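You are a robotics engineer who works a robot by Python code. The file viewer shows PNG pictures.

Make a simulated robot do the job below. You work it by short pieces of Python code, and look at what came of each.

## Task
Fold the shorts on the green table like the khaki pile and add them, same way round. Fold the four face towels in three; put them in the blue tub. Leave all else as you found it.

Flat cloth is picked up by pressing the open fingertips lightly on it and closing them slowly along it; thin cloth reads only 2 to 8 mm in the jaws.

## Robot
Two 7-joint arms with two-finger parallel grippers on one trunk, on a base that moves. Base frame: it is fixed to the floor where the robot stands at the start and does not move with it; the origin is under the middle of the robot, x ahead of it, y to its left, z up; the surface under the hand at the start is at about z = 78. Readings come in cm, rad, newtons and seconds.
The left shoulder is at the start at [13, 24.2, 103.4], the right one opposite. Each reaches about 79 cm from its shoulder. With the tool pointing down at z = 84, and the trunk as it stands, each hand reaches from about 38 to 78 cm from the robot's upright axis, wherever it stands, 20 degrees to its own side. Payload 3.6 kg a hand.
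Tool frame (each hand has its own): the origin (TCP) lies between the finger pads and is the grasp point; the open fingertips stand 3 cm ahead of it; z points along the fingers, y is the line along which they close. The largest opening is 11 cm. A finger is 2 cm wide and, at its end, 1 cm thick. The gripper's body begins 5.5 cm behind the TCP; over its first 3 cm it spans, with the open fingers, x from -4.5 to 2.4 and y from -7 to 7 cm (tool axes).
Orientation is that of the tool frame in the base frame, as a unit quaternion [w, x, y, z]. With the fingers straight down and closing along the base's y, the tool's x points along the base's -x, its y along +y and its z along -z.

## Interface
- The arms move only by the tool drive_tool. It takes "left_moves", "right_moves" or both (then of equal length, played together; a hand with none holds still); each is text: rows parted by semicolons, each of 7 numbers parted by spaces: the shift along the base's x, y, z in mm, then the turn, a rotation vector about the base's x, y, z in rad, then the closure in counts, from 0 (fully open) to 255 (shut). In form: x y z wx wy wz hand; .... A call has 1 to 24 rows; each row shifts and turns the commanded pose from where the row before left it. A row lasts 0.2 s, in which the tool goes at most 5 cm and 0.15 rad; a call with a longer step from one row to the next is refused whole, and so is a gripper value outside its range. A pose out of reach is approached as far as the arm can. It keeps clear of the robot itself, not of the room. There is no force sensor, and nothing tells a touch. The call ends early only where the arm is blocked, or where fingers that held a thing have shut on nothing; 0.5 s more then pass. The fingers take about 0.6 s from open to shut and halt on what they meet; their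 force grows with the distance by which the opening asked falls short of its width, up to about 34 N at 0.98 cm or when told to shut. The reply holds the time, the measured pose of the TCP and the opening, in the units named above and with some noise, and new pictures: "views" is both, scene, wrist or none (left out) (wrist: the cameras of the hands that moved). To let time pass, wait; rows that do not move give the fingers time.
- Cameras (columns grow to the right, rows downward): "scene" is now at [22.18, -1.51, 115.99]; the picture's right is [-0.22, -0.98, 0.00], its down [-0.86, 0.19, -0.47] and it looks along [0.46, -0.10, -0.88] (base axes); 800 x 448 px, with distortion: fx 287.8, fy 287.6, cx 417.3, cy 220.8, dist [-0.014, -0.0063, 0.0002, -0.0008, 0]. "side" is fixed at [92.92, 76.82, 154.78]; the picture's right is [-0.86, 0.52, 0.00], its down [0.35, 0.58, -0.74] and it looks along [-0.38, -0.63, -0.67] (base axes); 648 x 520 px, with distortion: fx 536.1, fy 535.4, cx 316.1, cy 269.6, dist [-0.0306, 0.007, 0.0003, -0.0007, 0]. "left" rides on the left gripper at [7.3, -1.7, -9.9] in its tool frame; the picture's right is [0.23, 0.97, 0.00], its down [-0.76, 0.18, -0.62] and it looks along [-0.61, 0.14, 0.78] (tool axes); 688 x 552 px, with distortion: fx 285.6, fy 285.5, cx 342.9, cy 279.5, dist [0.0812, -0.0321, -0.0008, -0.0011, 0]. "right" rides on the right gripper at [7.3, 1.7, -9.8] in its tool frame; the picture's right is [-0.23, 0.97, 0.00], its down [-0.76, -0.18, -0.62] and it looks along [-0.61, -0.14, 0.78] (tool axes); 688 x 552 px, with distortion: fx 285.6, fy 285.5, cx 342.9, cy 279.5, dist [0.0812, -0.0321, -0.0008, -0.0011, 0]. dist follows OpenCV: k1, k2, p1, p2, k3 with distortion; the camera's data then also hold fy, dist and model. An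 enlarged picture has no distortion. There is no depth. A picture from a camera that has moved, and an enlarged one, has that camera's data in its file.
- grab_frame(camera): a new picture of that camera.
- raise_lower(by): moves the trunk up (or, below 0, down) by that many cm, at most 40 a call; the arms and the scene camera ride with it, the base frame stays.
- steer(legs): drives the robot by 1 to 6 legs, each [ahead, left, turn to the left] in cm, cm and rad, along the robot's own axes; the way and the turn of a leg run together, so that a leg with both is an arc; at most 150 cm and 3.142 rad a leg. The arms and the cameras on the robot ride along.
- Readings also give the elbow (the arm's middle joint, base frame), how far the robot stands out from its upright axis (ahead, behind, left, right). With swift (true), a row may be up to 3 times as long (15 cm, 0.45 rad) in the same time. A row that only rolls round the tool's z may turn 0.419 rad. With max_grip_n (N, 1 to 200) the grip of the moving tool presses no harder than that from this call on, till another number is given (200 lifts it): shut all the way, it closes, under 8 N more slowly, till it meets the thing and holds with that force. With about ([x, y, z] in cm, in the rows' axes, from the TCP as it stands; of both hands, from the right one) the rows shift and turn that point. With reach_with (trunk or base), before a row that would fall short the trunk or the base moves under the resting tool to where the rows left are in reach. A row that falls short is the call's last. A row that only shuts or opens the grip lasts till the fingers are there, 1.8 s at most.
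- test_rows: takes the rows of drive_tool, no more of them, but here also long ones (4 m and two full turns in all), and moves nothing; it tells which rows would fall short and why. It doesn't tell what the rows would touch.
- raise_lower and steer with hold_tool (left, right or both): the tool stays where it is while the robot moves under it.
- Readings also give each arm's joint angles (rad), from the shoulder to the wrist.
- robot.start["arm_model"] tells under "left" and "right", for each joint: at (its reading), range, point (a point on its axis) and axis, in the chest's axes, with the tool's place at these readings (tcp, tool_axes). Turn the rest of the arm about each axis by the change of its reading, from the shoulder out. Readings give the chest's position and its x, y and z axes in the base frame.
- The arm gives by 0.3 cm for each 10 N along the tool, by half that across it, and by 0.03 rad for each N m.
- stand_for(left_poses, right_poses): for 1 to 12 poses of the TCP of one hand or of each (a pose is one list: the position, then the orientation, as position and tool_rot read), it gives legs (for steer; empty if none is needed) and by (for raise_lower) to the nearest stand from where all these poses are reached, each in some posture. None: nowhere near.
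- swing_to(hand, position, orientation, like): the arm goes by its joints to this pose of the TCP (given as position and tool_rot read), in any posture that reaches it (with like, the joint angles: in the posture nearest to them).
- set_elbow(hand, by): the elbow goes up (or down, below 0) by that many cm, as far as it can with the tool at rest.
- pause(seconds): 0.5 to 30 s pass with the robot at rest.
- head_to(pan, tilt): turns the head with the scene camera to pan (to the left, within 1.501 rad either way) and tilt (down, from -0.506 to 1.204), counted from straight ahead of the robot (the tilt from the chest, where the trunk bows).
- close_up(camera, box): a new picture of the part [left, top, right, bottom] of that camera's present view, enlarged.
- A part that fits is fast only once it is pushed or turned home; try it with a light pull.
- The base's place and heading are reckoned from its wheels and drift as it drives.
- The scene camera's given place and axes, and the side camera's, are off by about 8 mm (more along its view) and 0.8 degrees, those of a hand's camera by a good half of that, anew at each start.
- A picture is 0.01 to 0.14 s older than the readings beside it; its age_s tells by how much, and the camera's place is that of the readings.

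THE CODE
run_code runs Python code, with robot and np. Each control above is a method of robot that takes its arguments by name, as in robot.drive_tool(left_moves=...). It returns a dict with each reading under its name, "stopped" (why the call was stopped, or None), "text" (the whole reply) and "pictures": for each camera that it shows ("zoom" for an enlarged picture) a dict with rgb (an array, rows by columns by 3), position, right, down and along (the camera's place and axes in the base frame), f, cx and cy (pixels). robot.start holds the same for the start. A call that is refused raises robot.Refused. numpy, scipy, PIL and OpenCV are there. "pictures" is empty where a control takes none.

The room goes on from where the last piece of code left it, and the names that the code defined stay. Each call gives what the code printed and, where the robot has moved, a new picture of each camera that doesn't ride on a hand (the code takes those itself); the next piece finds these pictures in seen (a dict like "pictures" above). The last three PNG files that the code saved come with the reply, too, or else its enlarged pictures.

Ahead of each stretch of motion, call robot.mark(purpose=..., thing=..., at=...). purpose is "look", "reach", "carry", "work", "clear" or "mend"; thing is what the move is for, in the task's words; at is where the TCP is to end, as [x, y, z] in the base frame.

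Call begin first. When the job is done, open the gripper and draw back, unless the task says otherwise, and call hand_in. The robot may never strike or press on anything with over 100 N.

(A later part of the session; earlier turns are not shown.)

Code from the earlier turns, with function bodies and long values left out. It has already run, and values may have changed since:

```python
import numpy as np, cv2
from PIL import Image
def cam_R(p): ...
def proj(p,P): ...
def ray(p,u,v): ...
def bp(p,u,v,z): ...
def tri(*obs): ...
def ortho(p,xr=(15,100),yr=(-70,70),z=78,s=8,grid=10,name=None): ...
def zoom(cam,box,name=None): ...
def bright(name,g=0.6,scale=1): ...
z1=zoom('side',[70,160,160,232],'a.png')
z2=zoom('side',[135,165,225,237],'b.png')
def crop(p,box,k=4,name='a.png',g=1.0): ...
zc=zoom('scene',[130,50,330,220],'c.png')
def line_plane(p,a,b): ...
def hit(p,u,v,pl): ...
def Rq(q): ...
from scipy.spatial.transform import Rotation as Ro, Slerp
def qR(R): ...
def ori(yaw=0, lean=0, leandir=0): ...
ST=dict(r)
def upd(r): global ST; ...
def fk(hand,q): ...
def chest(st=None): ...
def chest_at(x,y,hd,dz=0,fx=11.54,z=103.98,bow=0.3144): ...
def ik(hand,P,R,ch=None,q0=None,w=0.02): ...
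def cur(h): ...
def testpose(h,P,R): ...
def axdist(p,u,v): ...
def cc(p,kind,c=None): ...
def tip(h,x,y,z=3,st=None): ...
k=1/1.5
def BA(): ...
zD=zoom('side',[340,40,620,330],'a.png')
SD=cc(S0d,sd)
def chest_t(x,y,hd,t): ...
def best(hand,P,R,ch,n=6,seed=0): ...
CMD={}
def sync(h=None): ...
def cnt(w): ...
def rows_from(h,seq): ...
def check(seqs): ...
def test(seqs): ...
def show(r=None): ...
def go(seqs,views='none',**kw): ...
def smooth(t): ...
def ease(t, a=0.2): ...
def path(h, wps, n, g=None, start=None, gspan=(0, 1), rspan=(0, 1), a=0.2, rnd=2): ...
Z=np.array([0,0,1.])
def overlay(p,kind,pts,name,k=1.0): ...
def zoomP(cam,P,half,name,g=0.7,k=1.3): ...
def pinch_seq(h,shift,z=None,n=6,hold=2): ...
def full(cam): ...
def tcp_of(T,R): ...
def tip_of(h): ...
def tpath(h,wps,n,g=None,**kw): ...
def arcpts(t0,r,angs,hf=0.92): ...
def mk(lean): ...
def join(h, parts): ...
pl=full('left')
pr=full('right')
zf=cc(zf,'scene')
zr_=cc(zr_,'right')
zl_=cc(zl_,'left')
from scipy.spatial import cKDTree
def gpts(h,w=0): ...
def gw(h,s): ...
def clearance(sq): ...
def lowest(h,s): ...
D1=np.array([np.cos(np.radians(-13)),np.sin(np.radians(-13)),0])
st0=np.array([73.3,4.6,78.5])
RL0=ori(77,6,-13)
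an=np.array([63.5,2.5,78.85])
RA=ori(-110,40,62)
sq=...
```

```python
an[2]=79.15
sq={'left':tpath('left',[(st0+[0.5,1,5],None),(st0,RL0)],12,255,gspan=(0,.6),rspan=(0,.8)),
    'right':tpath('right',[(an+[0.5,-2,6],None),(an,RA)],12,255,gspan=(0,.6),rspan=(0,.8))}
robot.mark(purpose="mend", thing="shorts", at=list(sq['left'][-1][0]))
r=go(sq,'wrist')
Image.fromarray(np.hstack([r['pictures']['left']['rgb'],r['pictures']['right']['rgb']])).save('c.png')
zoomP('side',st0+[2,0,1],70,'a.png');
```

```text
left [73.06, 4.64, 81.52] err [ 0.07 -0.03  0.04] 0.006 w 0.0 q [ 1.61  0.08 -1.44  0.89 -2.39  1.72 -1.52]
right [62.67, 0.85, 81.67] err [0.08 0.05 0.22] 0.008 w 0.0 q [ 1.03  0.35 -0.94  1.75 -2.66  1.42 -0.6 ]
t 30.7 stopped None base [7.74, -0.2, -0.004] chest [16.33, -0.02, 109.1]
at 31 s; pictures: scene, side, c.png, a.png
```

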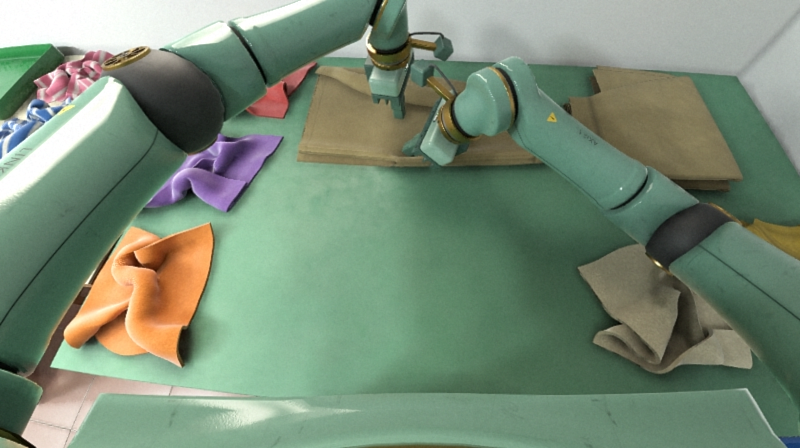

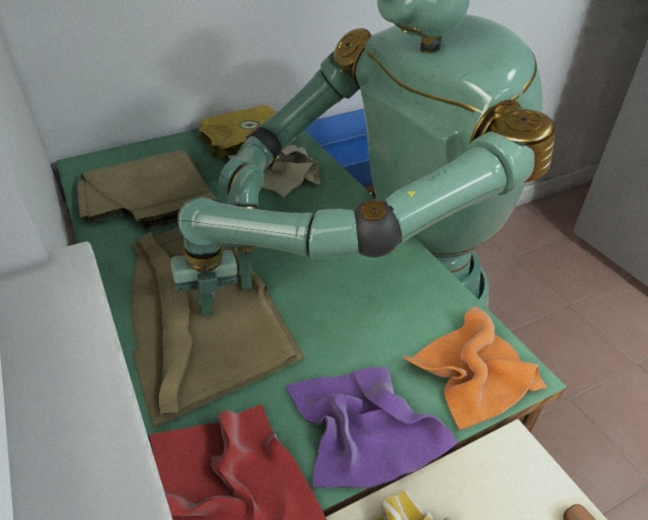

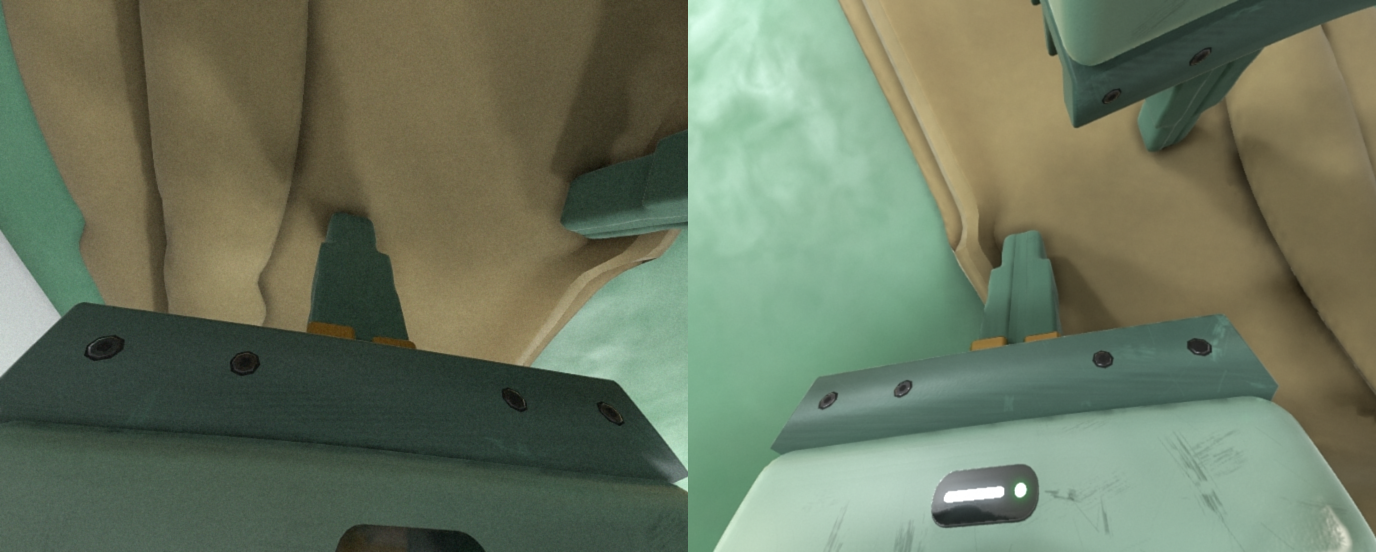

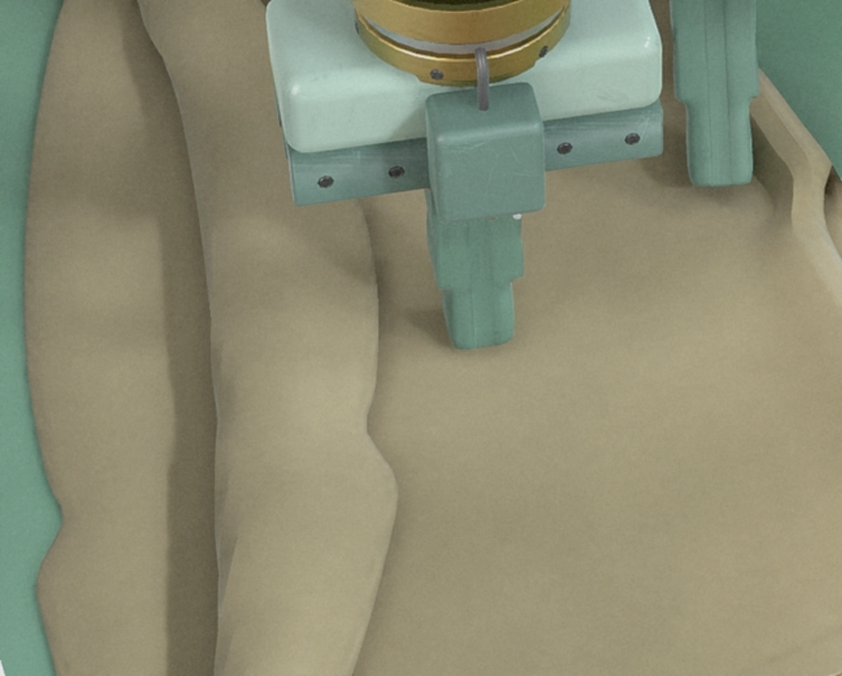

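```python
seq=[];N=11
for i in range(1,N+1):
    s=13.0*i/N; lean=float(np.interp(s,[0,2,13],[6,7,36]))
    R=ori(77,lean,-13); T=st0+D1*s; T[2]=78.45+0.85*np.sin(np.radians(lean))+0.02*s
    seq.append((tcp_of(T,R),R,255))
pR=CMD['right'][0]-0.1*Z
sq={'left':seq,'right':[(pR,CMD['right'][1],255)]*N}
print(clearance(sq)); t=test(sq); print(t)
if 'every' in t:
    robot.mark(purpose="mend", thing="shorts", at=list(seq[-1][0]))
    r=go(sq,'wrist')
    Image.fromarray(np.hstack([r['pictures']['left']['rgb'],r['pictures']['right']['rgb']])).save('c.png')
    zoomP('side',[80,0,79],140,'a.png');
```

```text
[3.6, 4.0, 4.0, 4.0, 4.1, 4.2, 4.2, 4.2, 4.1, 3.9, 3.7]
every row is in reach
left [84.28, 1.97, 81.68] err [ 0.03 -0.1   0.04] 0.004 w 0.0 q [ 1.55 -0.11 -1.32  0.49 -2.49  1.03 -1.39]
right [62.66, 0.85, 81.67] err [0.07 0.05 0.32] 0.008 w 0.0 q [ 1.03  0.35 -0.94  1.75 -2.66  1.42 -0.6 ]
t 33.4 stopped None base [7.74, -0.2, -0.004] chest [16.33, -0.02, 109.08]
at 33 s; pictures: scene, side, c.png, a.png
```

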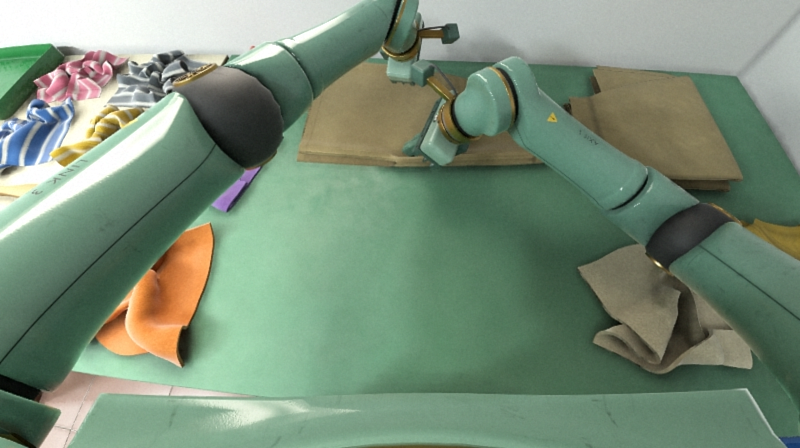

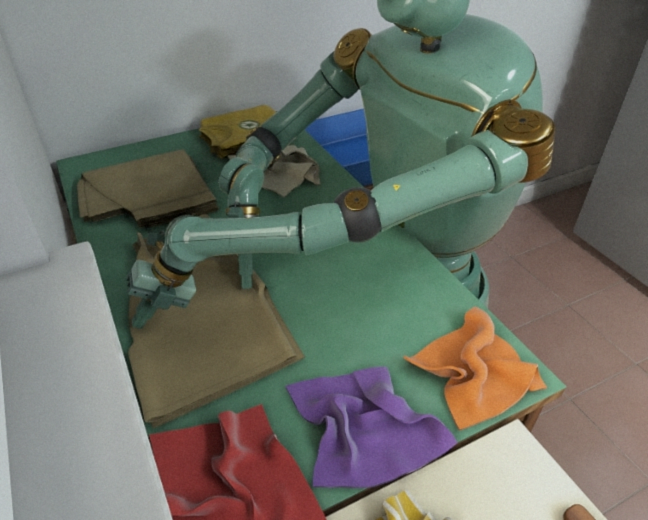

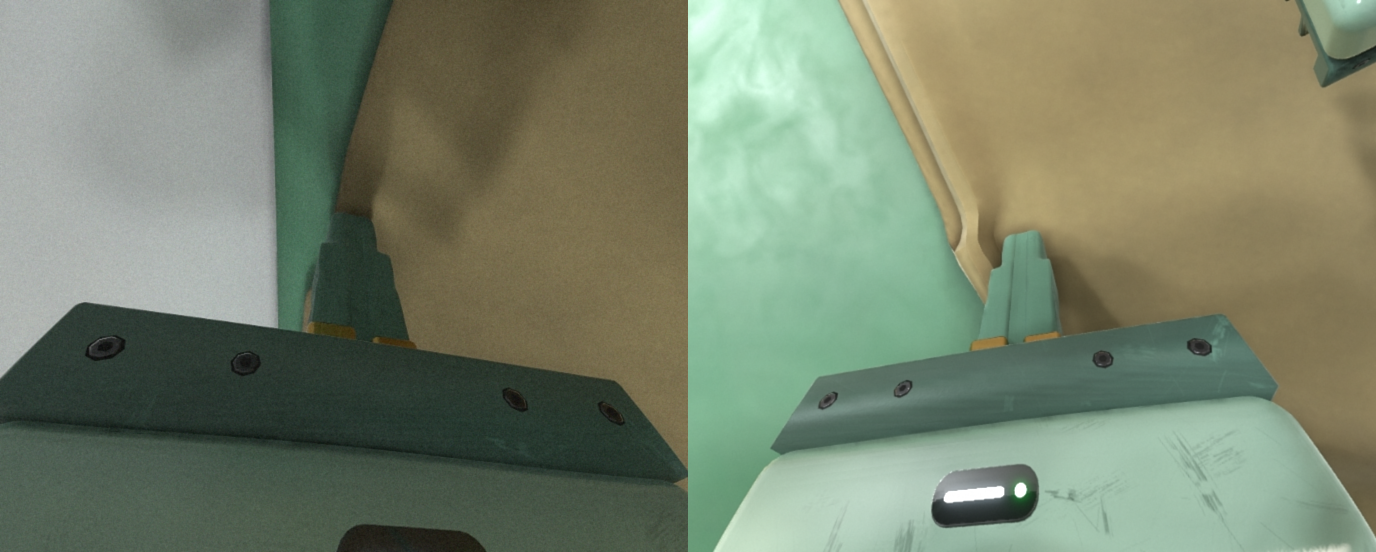

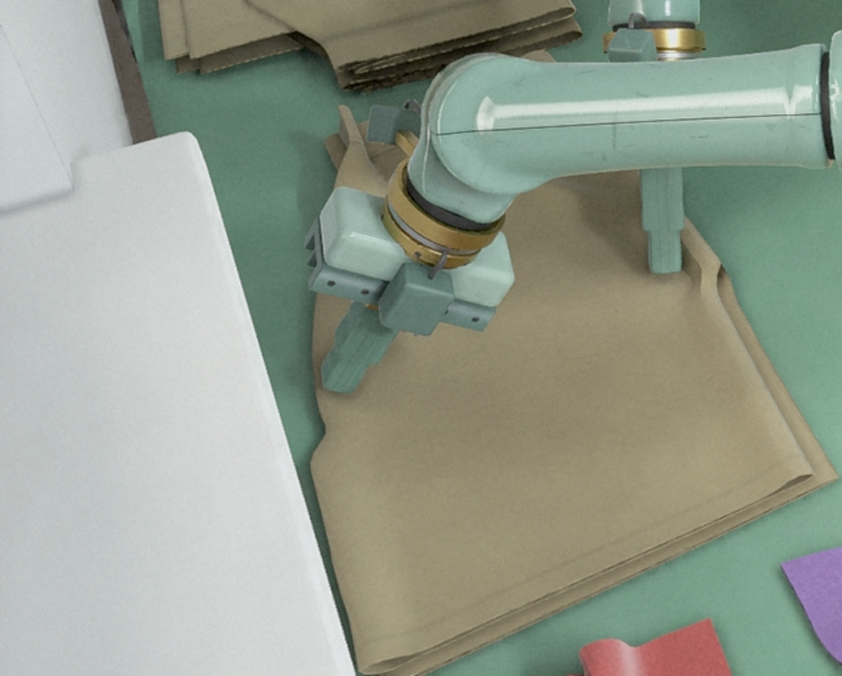

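```python
zoomP('side',[74,-23,79],56,'a.png'); zoomP('scene',[72,-22,79],70,'b.png');
```

```text
at 33 s; pictures: a.png, b.png
```

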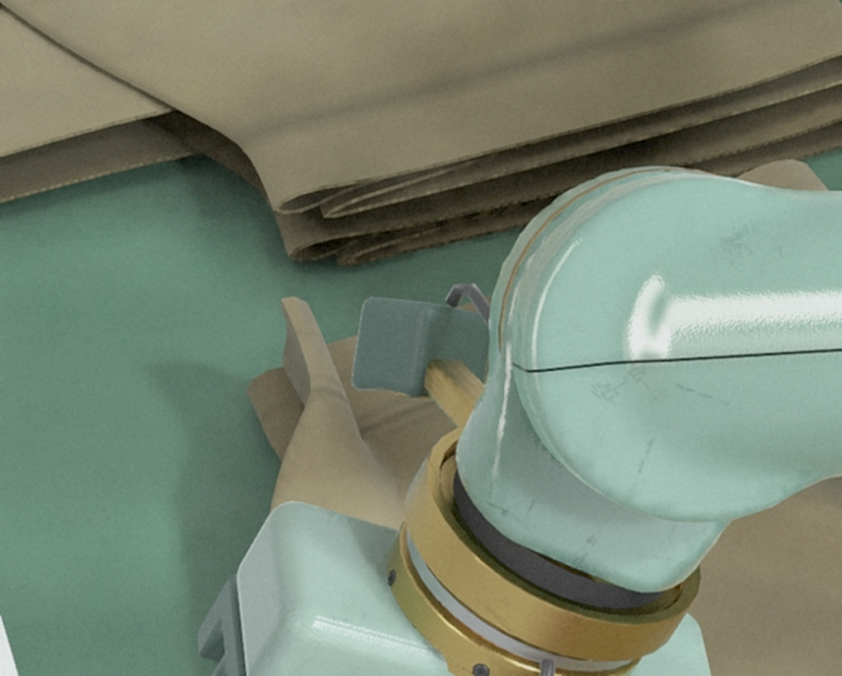

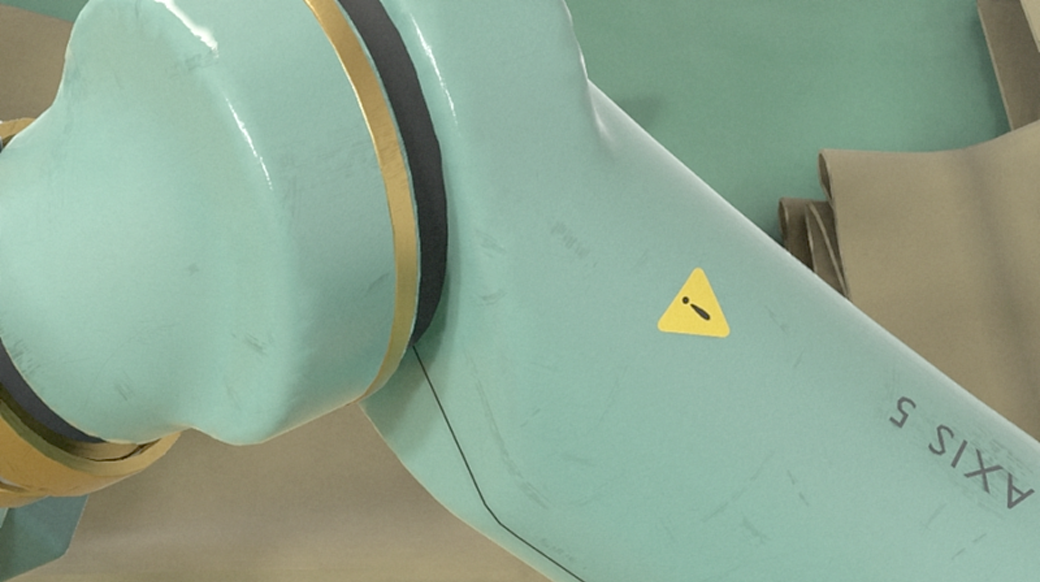

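```python
def at_y(p,u,v,y):
    d=ray(p,u,v); return p['position']+d*(y-p['position'][1])/d[1]
print('plate +10',at_y(SD,424,190,0),' now',at_y(SD,396,217,0))
zDc=cc(zD,'side')
print('ring front +10',at_y(zDc,420/1.6,520/1.6,0))
for uv in [(399,150),(403,175),(411,200),(424,216),(438,226)]: print(uv,np.round(axdist(SD,*uv),1))
# pile
z1c,z2c,zcc=cc(z1,'side'),cc(z2,'side'),cc(zc,'scene')
zp=cc(zoom('scene',[550,55,760,205],'a.png'),'scene'); bright('a.png',0.7,1.4)
zq=cc(zoom('side',[340,150,480,262],'b.png'),'side'); bright('b.png',0.7,1.4)
```

```text
plate +10 [16.04840369  0.         84.85830371]  now [23.73641141  0.         79.97557841]
ring front +10 [ 8.13515698  0.         72.90632692]
(399, 150) [-19.3  88.9]
(403, 175) [-17.6  81.8]
(411, 200) [-14.8  74.2]
(424, 216) [-10.7  69.4]
(438, 226) [-6.6 66.6]
at 33 s; pictures: a.png, b.png
```

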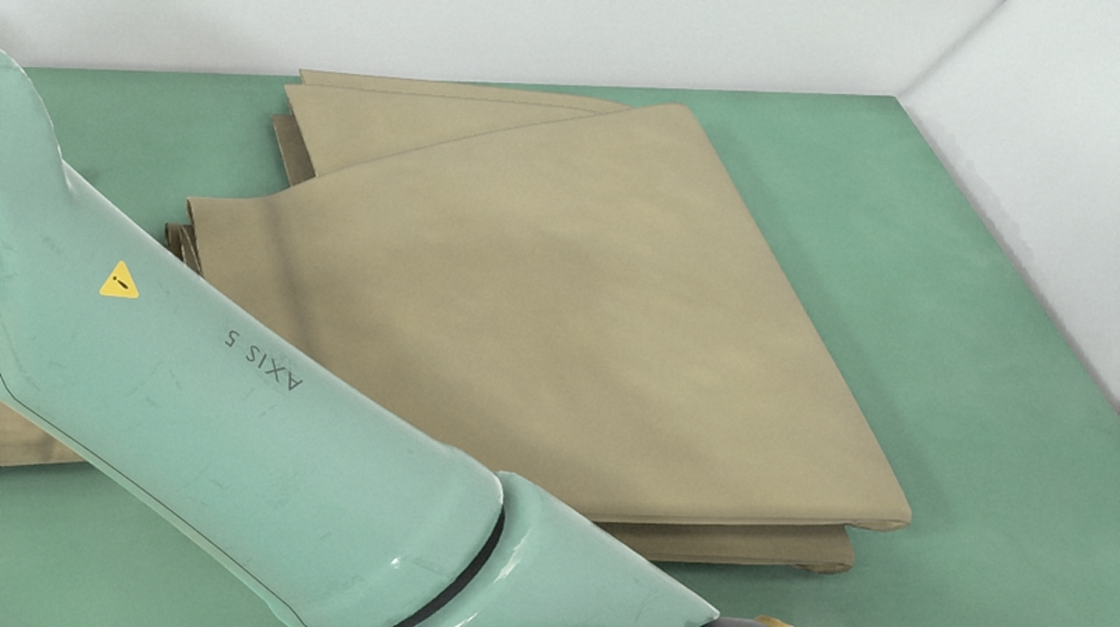

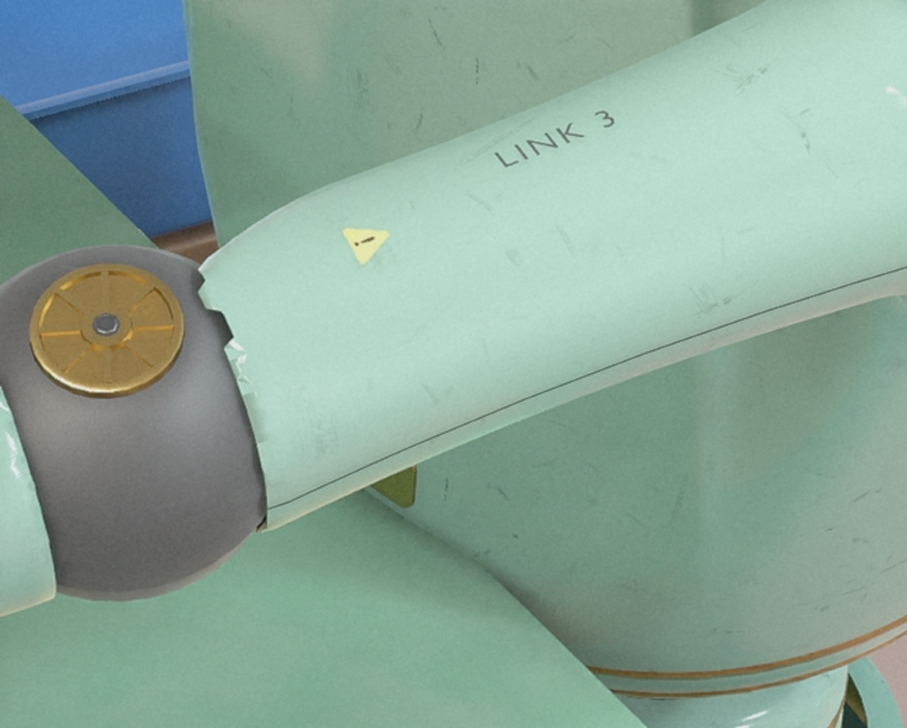

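```python
f=1/1.4
print('fold far', tri((zp,688*f,104*f),(z1c,128*k,147*k)))
print('waist far', tri((zp,189*f,198*f),(z1c,720*k,657*k)))
print('hem far bottom leg', tri((zp,300*f,69*f),(z1c,110*k,617*k)))
print('hem far top leg', tri((zp,285*f,85*f),(z1c,203*k,615*k)))
print('fold near', tri((zp,909*f,512*f),(SD,184.3,150.2)))
print('waist near', tri((zcc,463/1.3,500/1.3),(z2c,878*k,382*k)))
print('lower waist far', tri((zp,166*f,224*f),(z1c,742*k,722*k)))
def reach(hand,T,base,t,yaw,dirn,leans=range(0,75,5)):
    ch=chest_t(base[0],base[1],base[2],t)
    for a in leans:
        R=ori(yaw,a,dirn); q,e=ik(hand,tcp_of(T,R),R,ch,w=0.002)
        if e<0.1 and q[3]>0.4: return a,np.round(q,2)
    return None
for base,t in [((5,-4,-25),5),((8,-4,-25),10),((8,0,-20),10)]:
    print(base,t,'pick',reach('left',[76.5,-21.5,78.4],base,t,180,-10),reach('right',[63,-22,78.6],base,t,0,0))
for base,t in [((6.5,-10,-50),7),((8,-10,-50),10),((8,-12,-50),10),((10,-12,-50),14),((5,-12,-50),5),((8,-12,-58),10)]:
    print(base,t,'place',reach('left',[80,-55,82],base,t,135,-47),reach('right',[59,-54,82],base,t,-20,-18))
```

```text
fold far (array([ 82.10712216, -58.15161739,  80.48336617]), [np.float64(0.11202989826239795), np.float64(0.11202989826240065)])
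waist far (array([ 76.15797271, -30.63194303,  80.07949157]), [np.float64(0.12213173047211937), np.float64(0.1221317304721197)])
hem far bottom leg (array([ 87.09427729, -39.79499153,  79.58454564]), [np.float64(0.058028603851568696), np.float64(0.058028603851566364)])
hem far top leg (array([ 85.34698753, -38.3229892 ,  79.87080461]), [np.float64(0.04507261326854856), np.float64(0.045072613268548625)])
fold near (array([ 55.0843002 , -54.40405898,  81.15068472]), [np.float64(0.2142743223803539), np.float64(0.21427432238033278)])
waist near (array([ 56.82816383, -28.74169259,  79.96675227]), [np.float64(0.0995986215947475), np.float64(0.0995986215947362)])
lower waist far (array([ 76.13523487, -30.1603505 ,  78.54766342]), [np.float64(0.07237235405654484), np.float64(0.07237235405654319)])
(5, -4, -25) 5 pick (10, array([ 1.55,  0.1 , -1.15,  0.65, -2.7 ,  1.74,  0.39])) (5, array([ 1.85, -0.24, -2.  ,  0.81, -1.71,  1.43, -2.97]))
(8, -4, -25) 10 pick (10, array([ 1.42,  0.04, -1.16,  0.55, -2.68,  1.61,  0.44])) (5, array([ 1.57, -0.17, -1.74,  0.84, -2.11,  1.51, -2.97]))
(8, 0, -20) 10 pick (25, array([ 1.4 , -0.18, -1.19,  0.45, -2.83,  1.34,  0.67])) (0, array([ 1.77, -0.04, -2.15,  0.93, -1.57,  1.32, -2.97]))
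(6.5, -10, -50) 7 place (35, array([ 1.5 ,  0.25, -1.  ,  0.49, -2.59,  1.09,  0.02])) (25, array([ 1.81, -0.31, -2.1 ,  0.64, -1.57,  1.  , -2.97]))
(8, -10, -50) 10 place (40, array([ 1.35,  0.24, -0.92,  0.56, -2.71,  0.96,  0.14])) (30, array([ 1.49, -0.16, -1.54,  0.79, -2.36,  1.13, -2.92]))
(8, -12, -50) 10 place (35, array([ 1.37,  0.29, -0.95,  0.6 , -2.66,  1.09,  0.07])) (25, array([ 1.55, -0.25, -1.65,  0.68, -2.19,  1.17, -2.97]))
(10, -12, -50) 14 place (40, array([ 1.23,  0.23, -0.9 ,  0.54, -2.74,  0.88,  0.18])) (25, array([ 1.47, -0.25, -1.79,  0.61, -2.03,  1.03, -2.97]))
(5, -12, -50) 5 place (30, array([ 1.57,  0.3 , -1.04,  0.51, -2.54,  1.25, -0.09])) (25, array([ 1.78, -0.32, -1.82,  0.63, -1.91,  1.17, -2.97]))
(8, -12, -58) 10 place (25, array([ 1.4 ,  0.48, -1.01,  0.63, -2.56,  1.3 , -0.03])) (40, array([ 1.42, -0.32, -1.56,  0.76, -2.48,  0.93, -2.79]))
at 33 s; pictures: none, as the robot has not moved
```

```python
def base_pose(st=None):
    st=st or ST; c,Rc=chest(st); hd=np.arctan2(Rc[1,1],Rc[0,1])-np.pi/2
    bow=np.arcsin(-Rc[2,0]); fx=0.33+36.25*np.sin(bow)
    xy=c[:2]-Ro.from_euler('z',hd).apply([fx,-0.28,0])[:2]
    return np.array([xy[0],xy[1],np.degrees(hd)])
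def leg_to(tgt,b=None):
    b=base_pose() if b is None else b; th=np.radians(tgt[2]-b[2])
    d=Ro.from_euler('z',-b[2],degrees=True).apply([tgt[0]-b[0],tgt[1]-b[1],0])[:2]
    if abs(th)>1e-4:
        Vm=np.array([[np.sin(th),-(1-np.cos(th))],[1-np.cos(th),np.sin(th)]])/th; d=np.linalg.solve(Vm,d)
    return [float(d[0]),float(d[1]),float(th)]
def pre(T,R,tgt,b=None):
    # pose that a hand must have now, to be at T,R once the base stands at tgt
    b=base_pose() if b is None else b; Rz=Ro.from_euler('z',b[2]-tgt[2],degrees=True)
    return Rz.apply(np.array(T,float)-[tgt[0],tgt[1],0])+[b[0],b[1],0], Rz*R
print(base_pose())
B1=(5.0,-4.0,-25)
RL1=ori(181,10,5); RR1=ori(-16,4,60)
TL,RLp=pre([74.5,-20.5,85],RL1,B1); TR,RRp=pre([62.0,-21.5,85],RR1,B1); print(TL,TR)
sq={'left':tpath('left',[([84,3,84],None),([79,9,86],None),(TL,RLp)],17,cnt(5.3),gspan=(.3,1),rspan=(0.05,1)),
    'right':tpath('right',[([63,2,84],None),(TR,RRp)],17,cnt(5.5),gspan=(.3,1),rspan=(0.05,1))}
print(clearance(sq),[round(gw('left',s)[:,0].max(),1) for s in sq['left']]); t=test(sq); print(t)
```

```text
[ 7.04990305e+00  2.60928011e-01 -5.72957793e-03]
[77.012937   14.67182248 85.        ] [66.10608908  8.48387708 85.        ]
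[3.6, 3.4, 3.4, 3.8, 3.8, 2.9, 2.1, 1.1, 0.4, 0.3, 0.4, 0.1, 0.3, 0.2, 0.4, 0.3, 0.5] [np.float64(86.9), np.float64(86.6), np.float64(86.2), np.float64(85.8), np.float64(85.2), np.float64(84.6), np.float64(84.6), np.float64(84.8), np.float64(84.9), np.float64(84.9), np.float64(84.8), np.float64(84.7), np.float64(84.4), np.float64(84.3), np.float64(84.3), np.float64(84.3), np.float64(84.2)]
right hand would fall short: row 12, 15 (row 12: the arm would meet the other arm; short by 0.7 cm and 0.105 rad; the last pose is in reach with the trunk moved by -15.0 cm; with reach_with the robot looks for a place from which the rows are in reach)
at 33 s; pictures: scene, side
```

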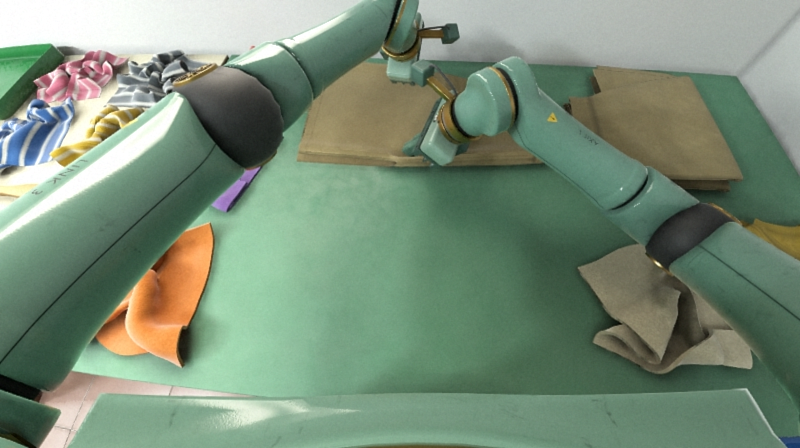

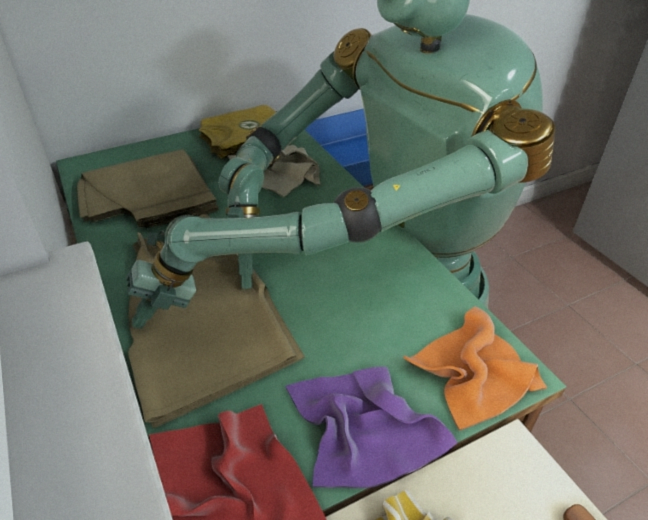

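```python
RL1=ori(181,11,15); RR1=ori(-14,14,12)
TL,RLp=pre([75.0,-20.0,85],RL1,B1); TR,RRp=pre([61.0,-21.5,85],RR1,B1); print(TL,TR)
sq={'left':tpath('left',[([84.5,3,84],None),([81,10,86],None),(TL,RLp)],17,cnt(5.3),gspan=(.3,1),rspan=(0.05,1)),
    'right':tpath('right',[([62,1.5,84],None),([62,3,85],None),(TR,RRp)],17,cnt(5.5),gspan=(.3,1),rspan=(0.05,1))}
print(clearance(sq)); t=test(sq); print(t)
if 'every' in t:
    robot.mark(purpose="reach", thing="shorts", at=[76,-21.5,81.4])
    r=go(sq)
    if not r['stopped']:
        lg=leg_to(B1); print(lg)
        r=upd(robot.steer(legs=[lg])); print(r['text']); sync(); print(base_pose())
        pl=full('left'); pr=full('right')
        Image.fromarray(np.hstack([pl['rgb'],pr['rgb']])).save('a.png')
```

```text
[77.25484821 15.33626132 85.        ] [65.19973903  8.06134945 85.        ]
[3.6, 3.6, 4.2, 5.1, 5.4, 5.1, 4.9, 4.3, 3.7, 3.9, 3.7, 3.4, 3.4, 3.6, 4.2, 4.5, 5.0]
every row is in reach
left [76.84, 14.91, 87.96] err [ 0.02 -0.06  0.02] 0.003 w 5.35 q [ 1.75  0.21 -1.48  0.87 -2.46  1.87  0.51]
right [64.68, 7.71, 87.93] err [0.06 0.09 0.02] 0.005 w 5.49 q [ 1.78  0.01 -1.58  1.27 -2.24  1.62 -2.53]
t 37.5 stopped None base [7.74, -0.2, -0.004] chest [16.41, -0.01, 109.0]
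[-1.1211858294883466, -4.65817754322312, -0.4362323129989157]
time: 39.4
left_position: [74.52, -20.22, 87.95]
left_tool_rot: [-0.025, 0.995, 0.008, 0.094]
left_width: 5.35
left_joint angles: [1.749, 0.209, -1.477, 0.867, -2.463, 1.873, 0.513]
left_elbow: [55.12, 3.1, 106.61]
right_position: [60.45, -21.67, 87.93]
right_tool_rot: [0.115, 0.125, 0.985, 0.038]
right_width: 5.49
right_joint angles: [1.777, 0.01, -1.58, 1.272, -2.238, 1.618, -2.531]
right_elbow: [34.2, -41.7, 107.2]
trunk travel left (down, up): [-20.3, 56.0]
robot x, y, heading: [5.42, -4.87, -0.44]
stands out: [76.0, 32.0, 34.0, 30.0]
chest position: [13.46, -8.13, 109.02]
chest axes: [[0.877, -0.4115, -0.2481], [0.4248, 0.9053, 0.0002], [0.2245, -0.1056, 0.9687]]
head pan, tilt: [0.0, 1.1]
[  5.13836253  -3.91588884 -25.1376938 ]
at 39 s; pictures: scene, side, a.png
```

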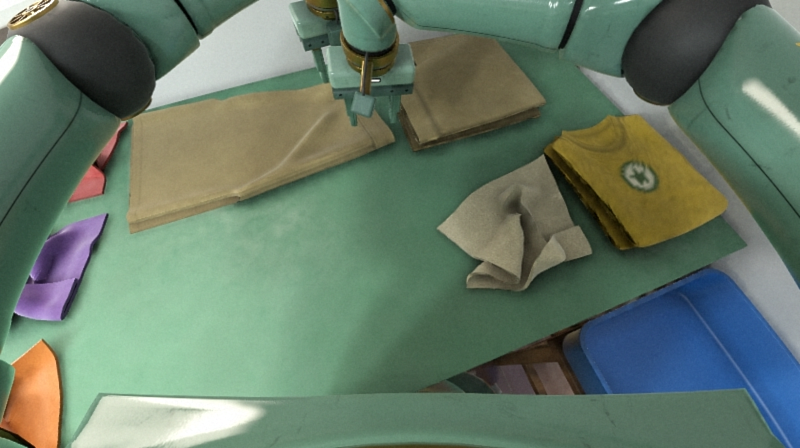

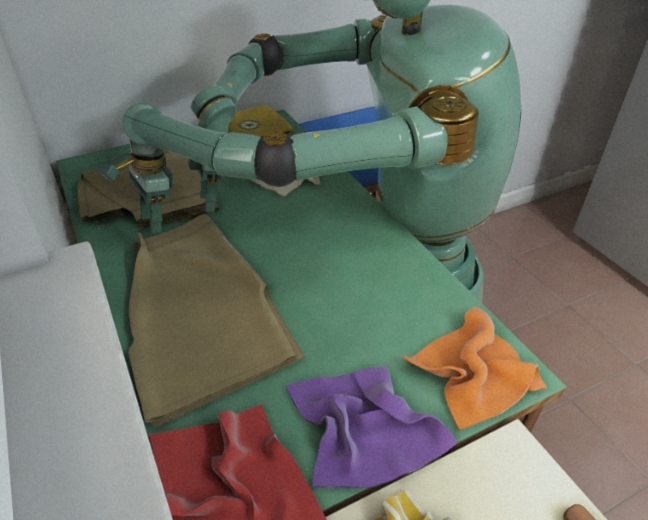

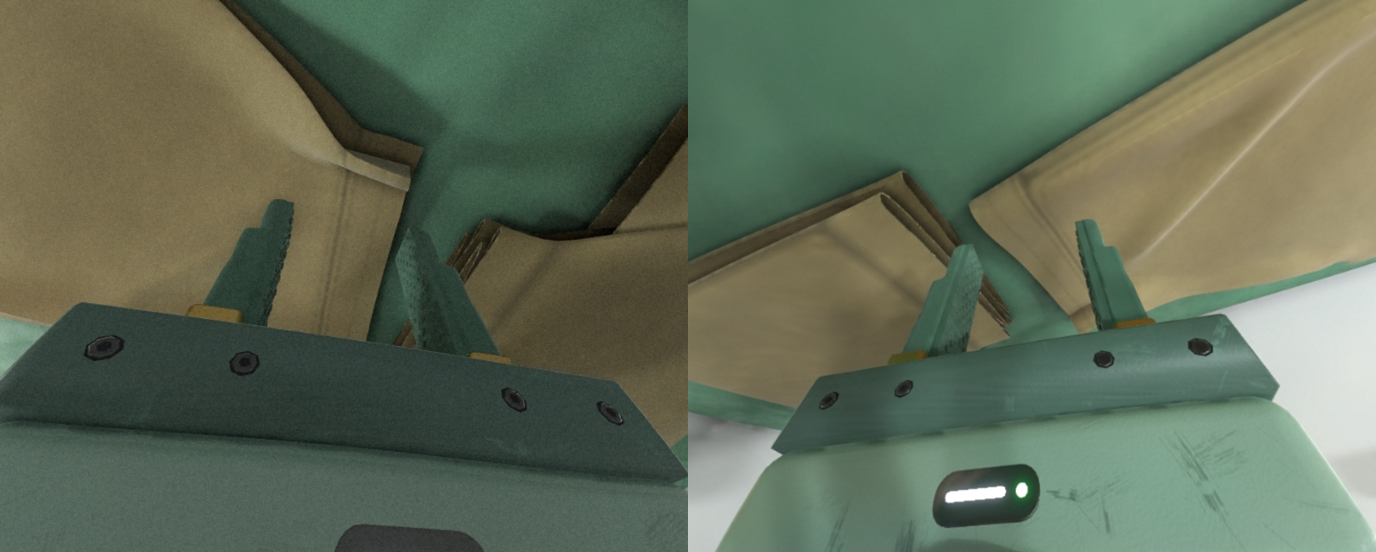

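```python
HT=full('scene')
a=ortho(pl,z=78.6,xr=(52,88),yr=(-34,-8),s=20,grid=2); b=ortho(pr,z=78.8,xr=(52,88),yr=(-34,-8),s=20,grid=2)
Image.fromarray(np.hstack([a,b])).save('a.png')
ortho(full('side'),z=78.6,xr=(50,100),yr=(-35,35),s=14,grid=5,name='b.png')
zt=cc(zoom('scene',[420,235,800,448],'c.png'),'scene'); bright('c.png',0.7,1.4)
```

```text
at 39 s; pictures: a.png, b.png, c.png
```

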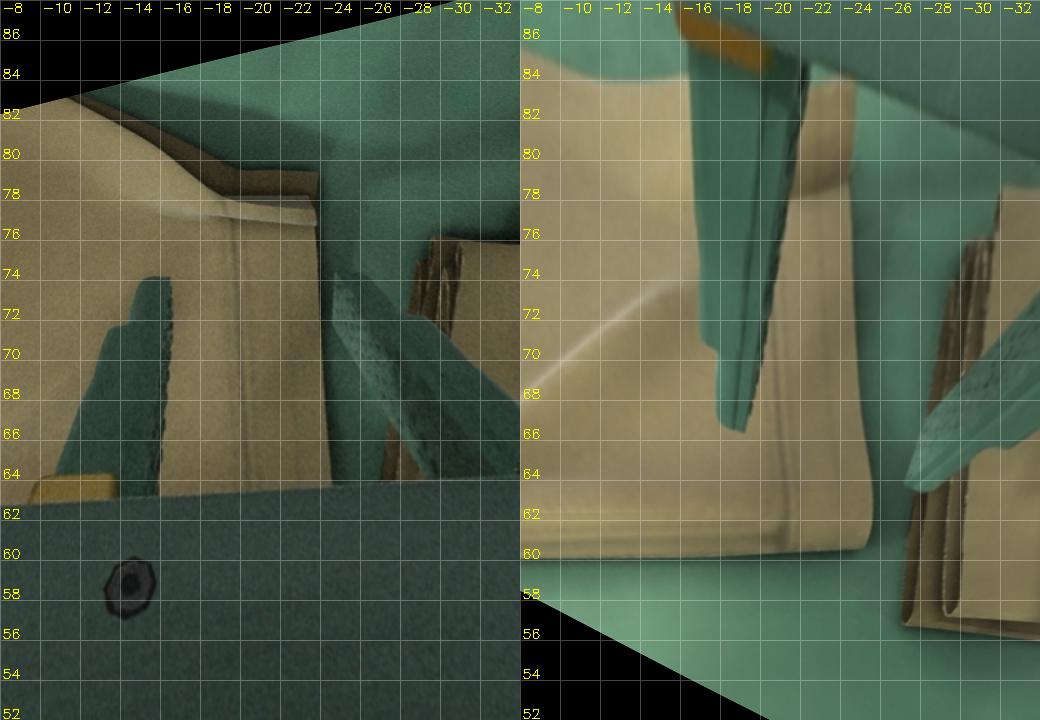

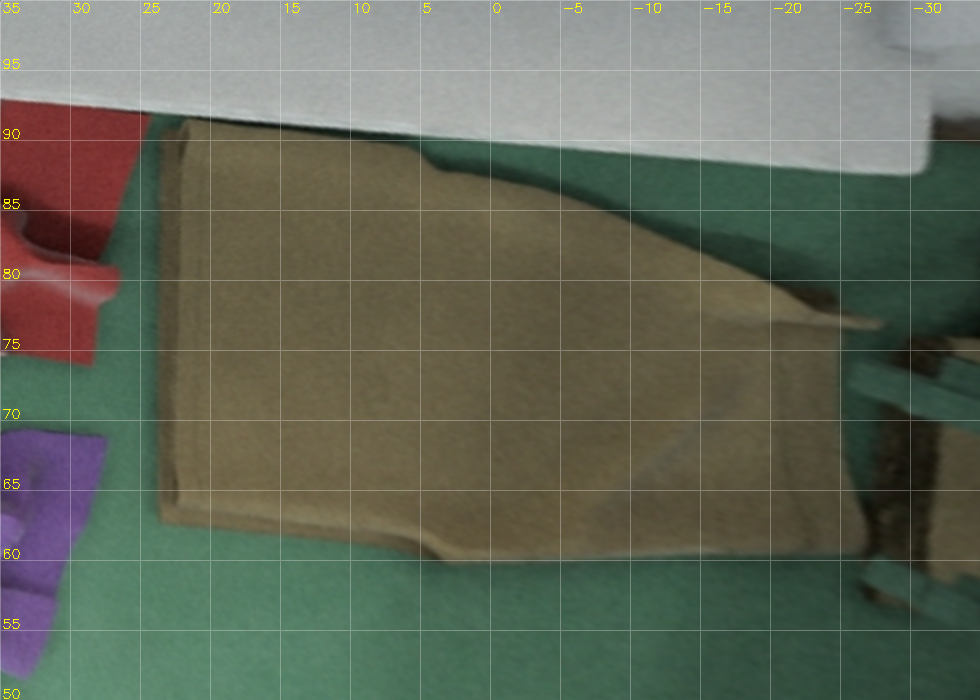

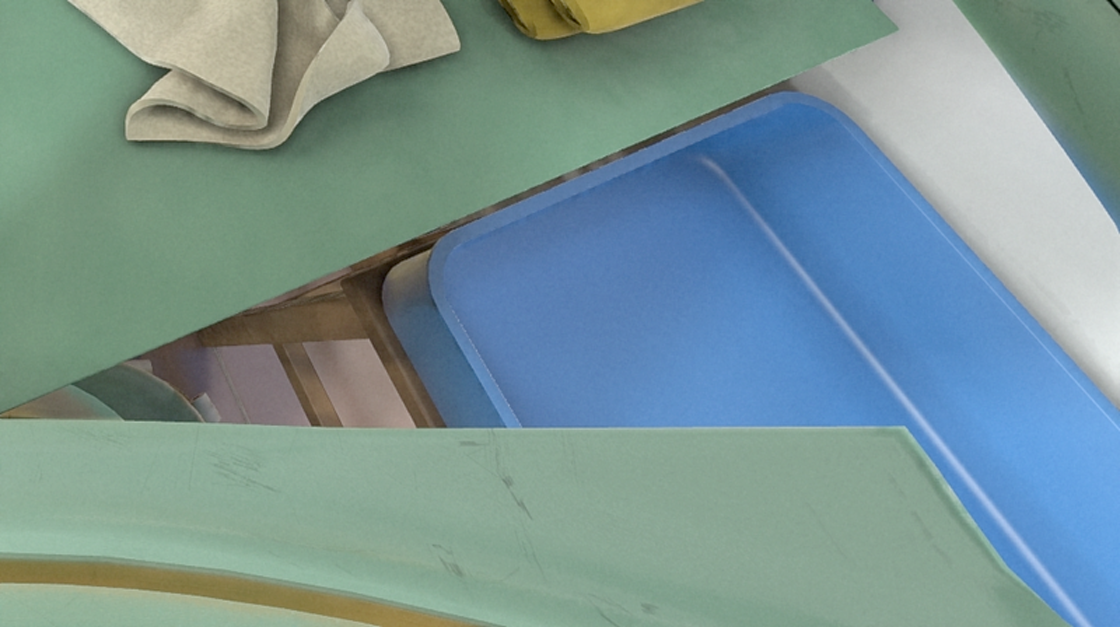

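```python
RL1=ori(181,11,3); RR1=ori(-14,14,-4)
gL=np.array([77.0,-20.7,78.35]); gR=np.array([63.0,-21.75,78.6])
sq={'left':tpath('left',[([74.8,-20.6,81.3],None),([76.8,-20.7,79.3],None),(gL,RL1)],7),
    'right':tpath('right',[([62.3,-21.7,81.5],None),(gR,RR1)],7)}
print(clearance(sq)); t=test(sq); print(t)
if 'every' in t:
    robot.mark(purpose="reach", thing="shorts", at=list(sq['left'][-1][0]))
    r=go(sq,'wrist')
    Image.fromarray(np.hstack([r['pictures']['left']['rgb'],r['pictures']['right']['rgb']])).save('a.png')
    zoomP('side',[70,-22,79],60,'b.png')
```

```text
[4.7, 4.3, 3.9, 4.0, 4.5, 5.0, 4.9]
every row is in reach
left [76.33, -20.73, 81.41] err [-0.1  -0.    0.12] 0.004 w 5.35 q [ 1.63  0.12 -1.43  0.64 -2.44  1.66  0.49]
right [62.23, -21.6, 81.83] err [-0.05  0.1   0.32] 0.005 w 5.49 q [ 1.69 -0.09 -1.66  1.09 -2.28  1.52 -2.55]
t 41.3 stopped None base [5.42, -4.87, -0.44] chest [13.37, -8.04, 109.05]
at 41 s; pictures: scene, side, a.png, b.png
```

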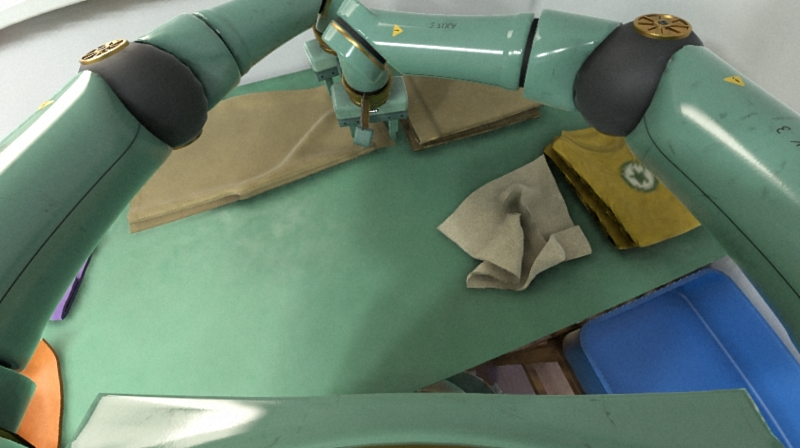

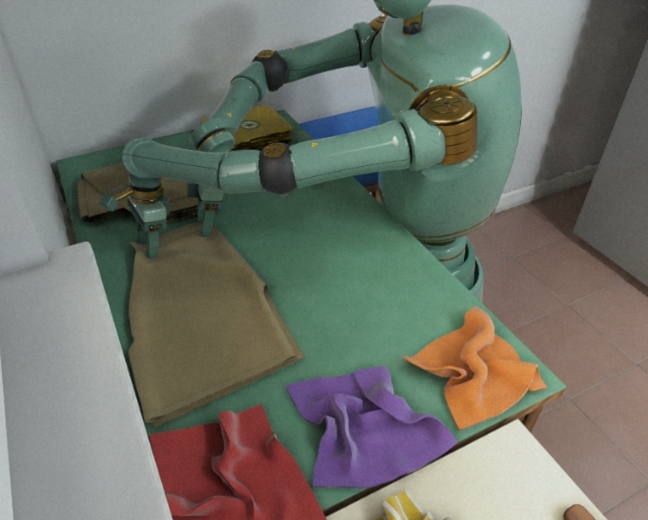

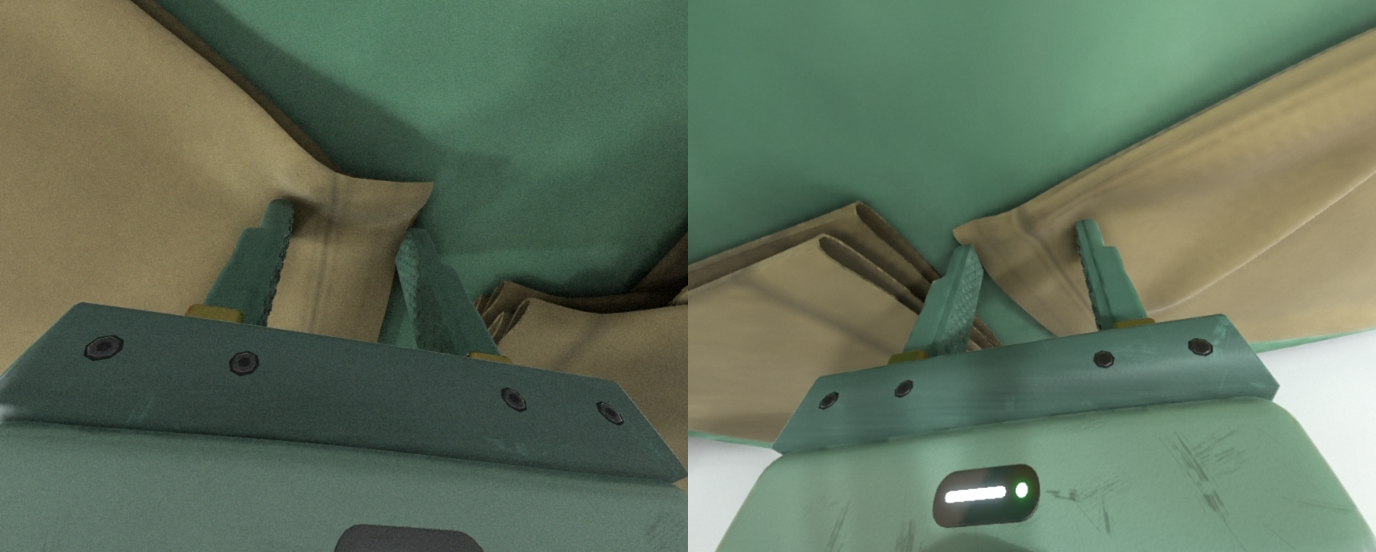

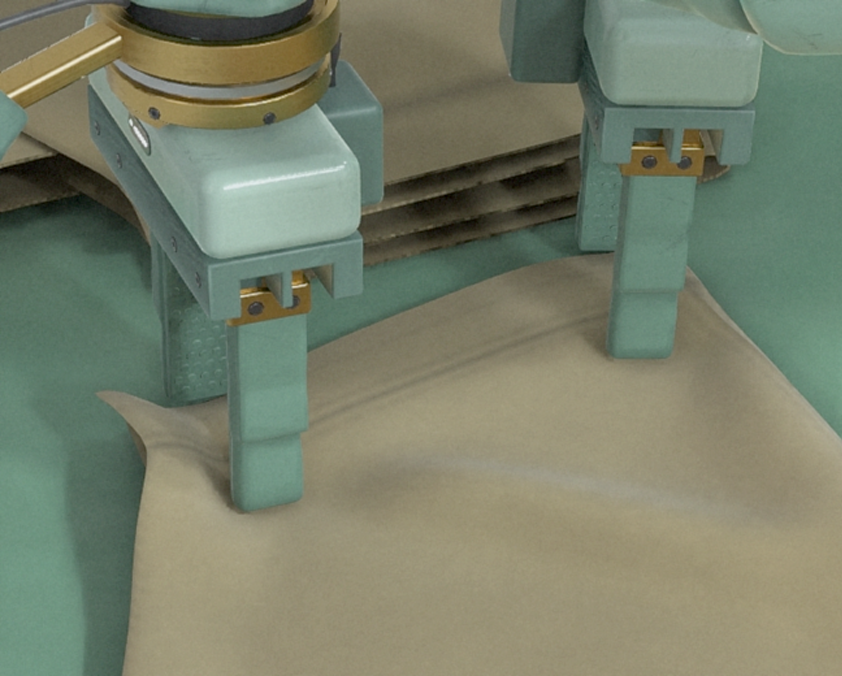

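```python
def pinch2(h,inner_sign,tilt=0,dz=0,n=6,wend=1.0,keep=1.0,hold=2):
    # close while the inner fingertip (at tool y = inner_sign*w/2) stays; first row tilts about it so the outer finger goes down
    p,R,g=CMD[h]; w=11*(1-g/255)
    I=p+R.apply([0,inner_sign*w/2,3]); d=R.apply([0,inner_sign,0]); dh=np.array([d[0],d[1],0]); dh/=np.linalg.norm(dh)
    R2=Ro.from_rotvec(np.cross(dh,Z)*np.radians(tilt))*R
    I=I+dz*Z; out=[]
    def pose(ww): return I-R2.apply([0,inner_sign*(w/2-keep*(w-ww)/2),3])
    if tilt or dz: out.append((pose(w),R2,g))
    for i in range(1,n+2):
        wa=w+(wend-w)*min(1,i/n); wg=w+(wend-w)*(i-1)/n
        out.append((pose(wa),R2,cnt(wg) if i<=n else 255))
    return out+[out[-1]]*hold
for h in ('left','right'): print(h, CMD[h][1].apply([0,1,0]))
sq={'left':pinch2('left',-1,4,-0.15),'right':pinch2('right',1,2,0.0)}
for h in sq:
    s=sq[h][0]; w=11*(1-s[2]/255); print(h,s[0]+s[1].apply([0,w/2,3]),s[0]+s[1].apply([0,-w/2,3]))
print(clearance(sq)); t=test(sq); print(t)
```

```text
left [ 0.01809273 -0.99981414 -0.00665914]
right [0.23677637 0.97065554 0.0420093 ]
left [ 77.0476676  -23.33413779  77.81273814] [ 76.95205427 -18.05049254  78.21764672]
right [ 63.65113501 -19.08069727  78.71552556] [ 62.35156925 -24.40821673  78.2928374 ]
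[5.0, 4.9, 4.8, 4.7, 4.6, 4.5, 4.4, 4.4, 4.4, 4.4]
every row is in reach
at 41 s; pictures: scene, side
```

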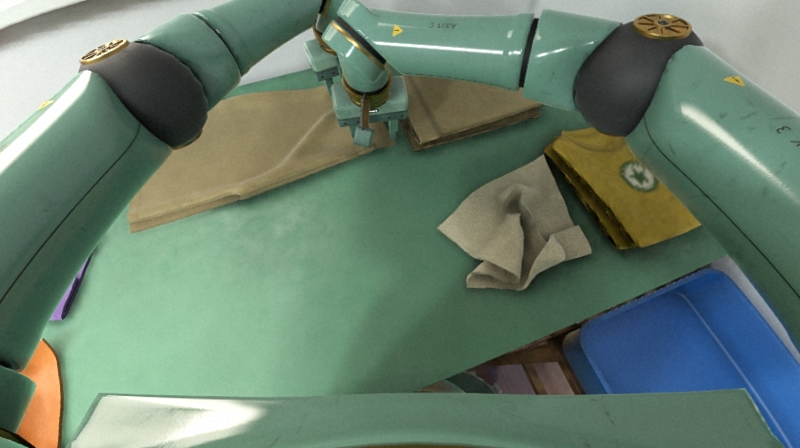

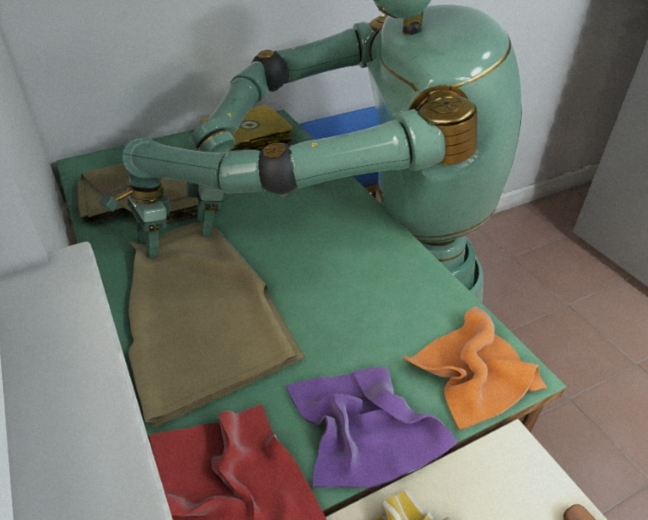

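```python
r=go(sq,'wrist')
Image.fromarray(np.hstack([r['pictures']['left']['rgb'],r['pictures']['right']['rgb']])).save('a.png')
zoomP('side',[70,-21,79],60,'b.png');
zoomP('left',tip_of('left')+[1.5,0,0.5],90,'c.png');
```

```text
left [76.32, -18.76, 81.49] err [-0.07  0.02  0.37] 0.006 w 1.15 q [ 1.64  0.16 -1.48  0.7  -2.46  1.72  0.48]
right [62.87, -19.54, 81.93] err [0.09 0.07 0.35] 0.009 w 0.84 q [ 1.68 -0.13 -1.64  1.05 -2.27  1.49 -2.54]
t 44.3 stopped None base [5.43, -4.87, -0.44] chest [13.36, -8.02, 109.03]
at 44 s; pictures: scene, side, a.png, b.png, c.png
```

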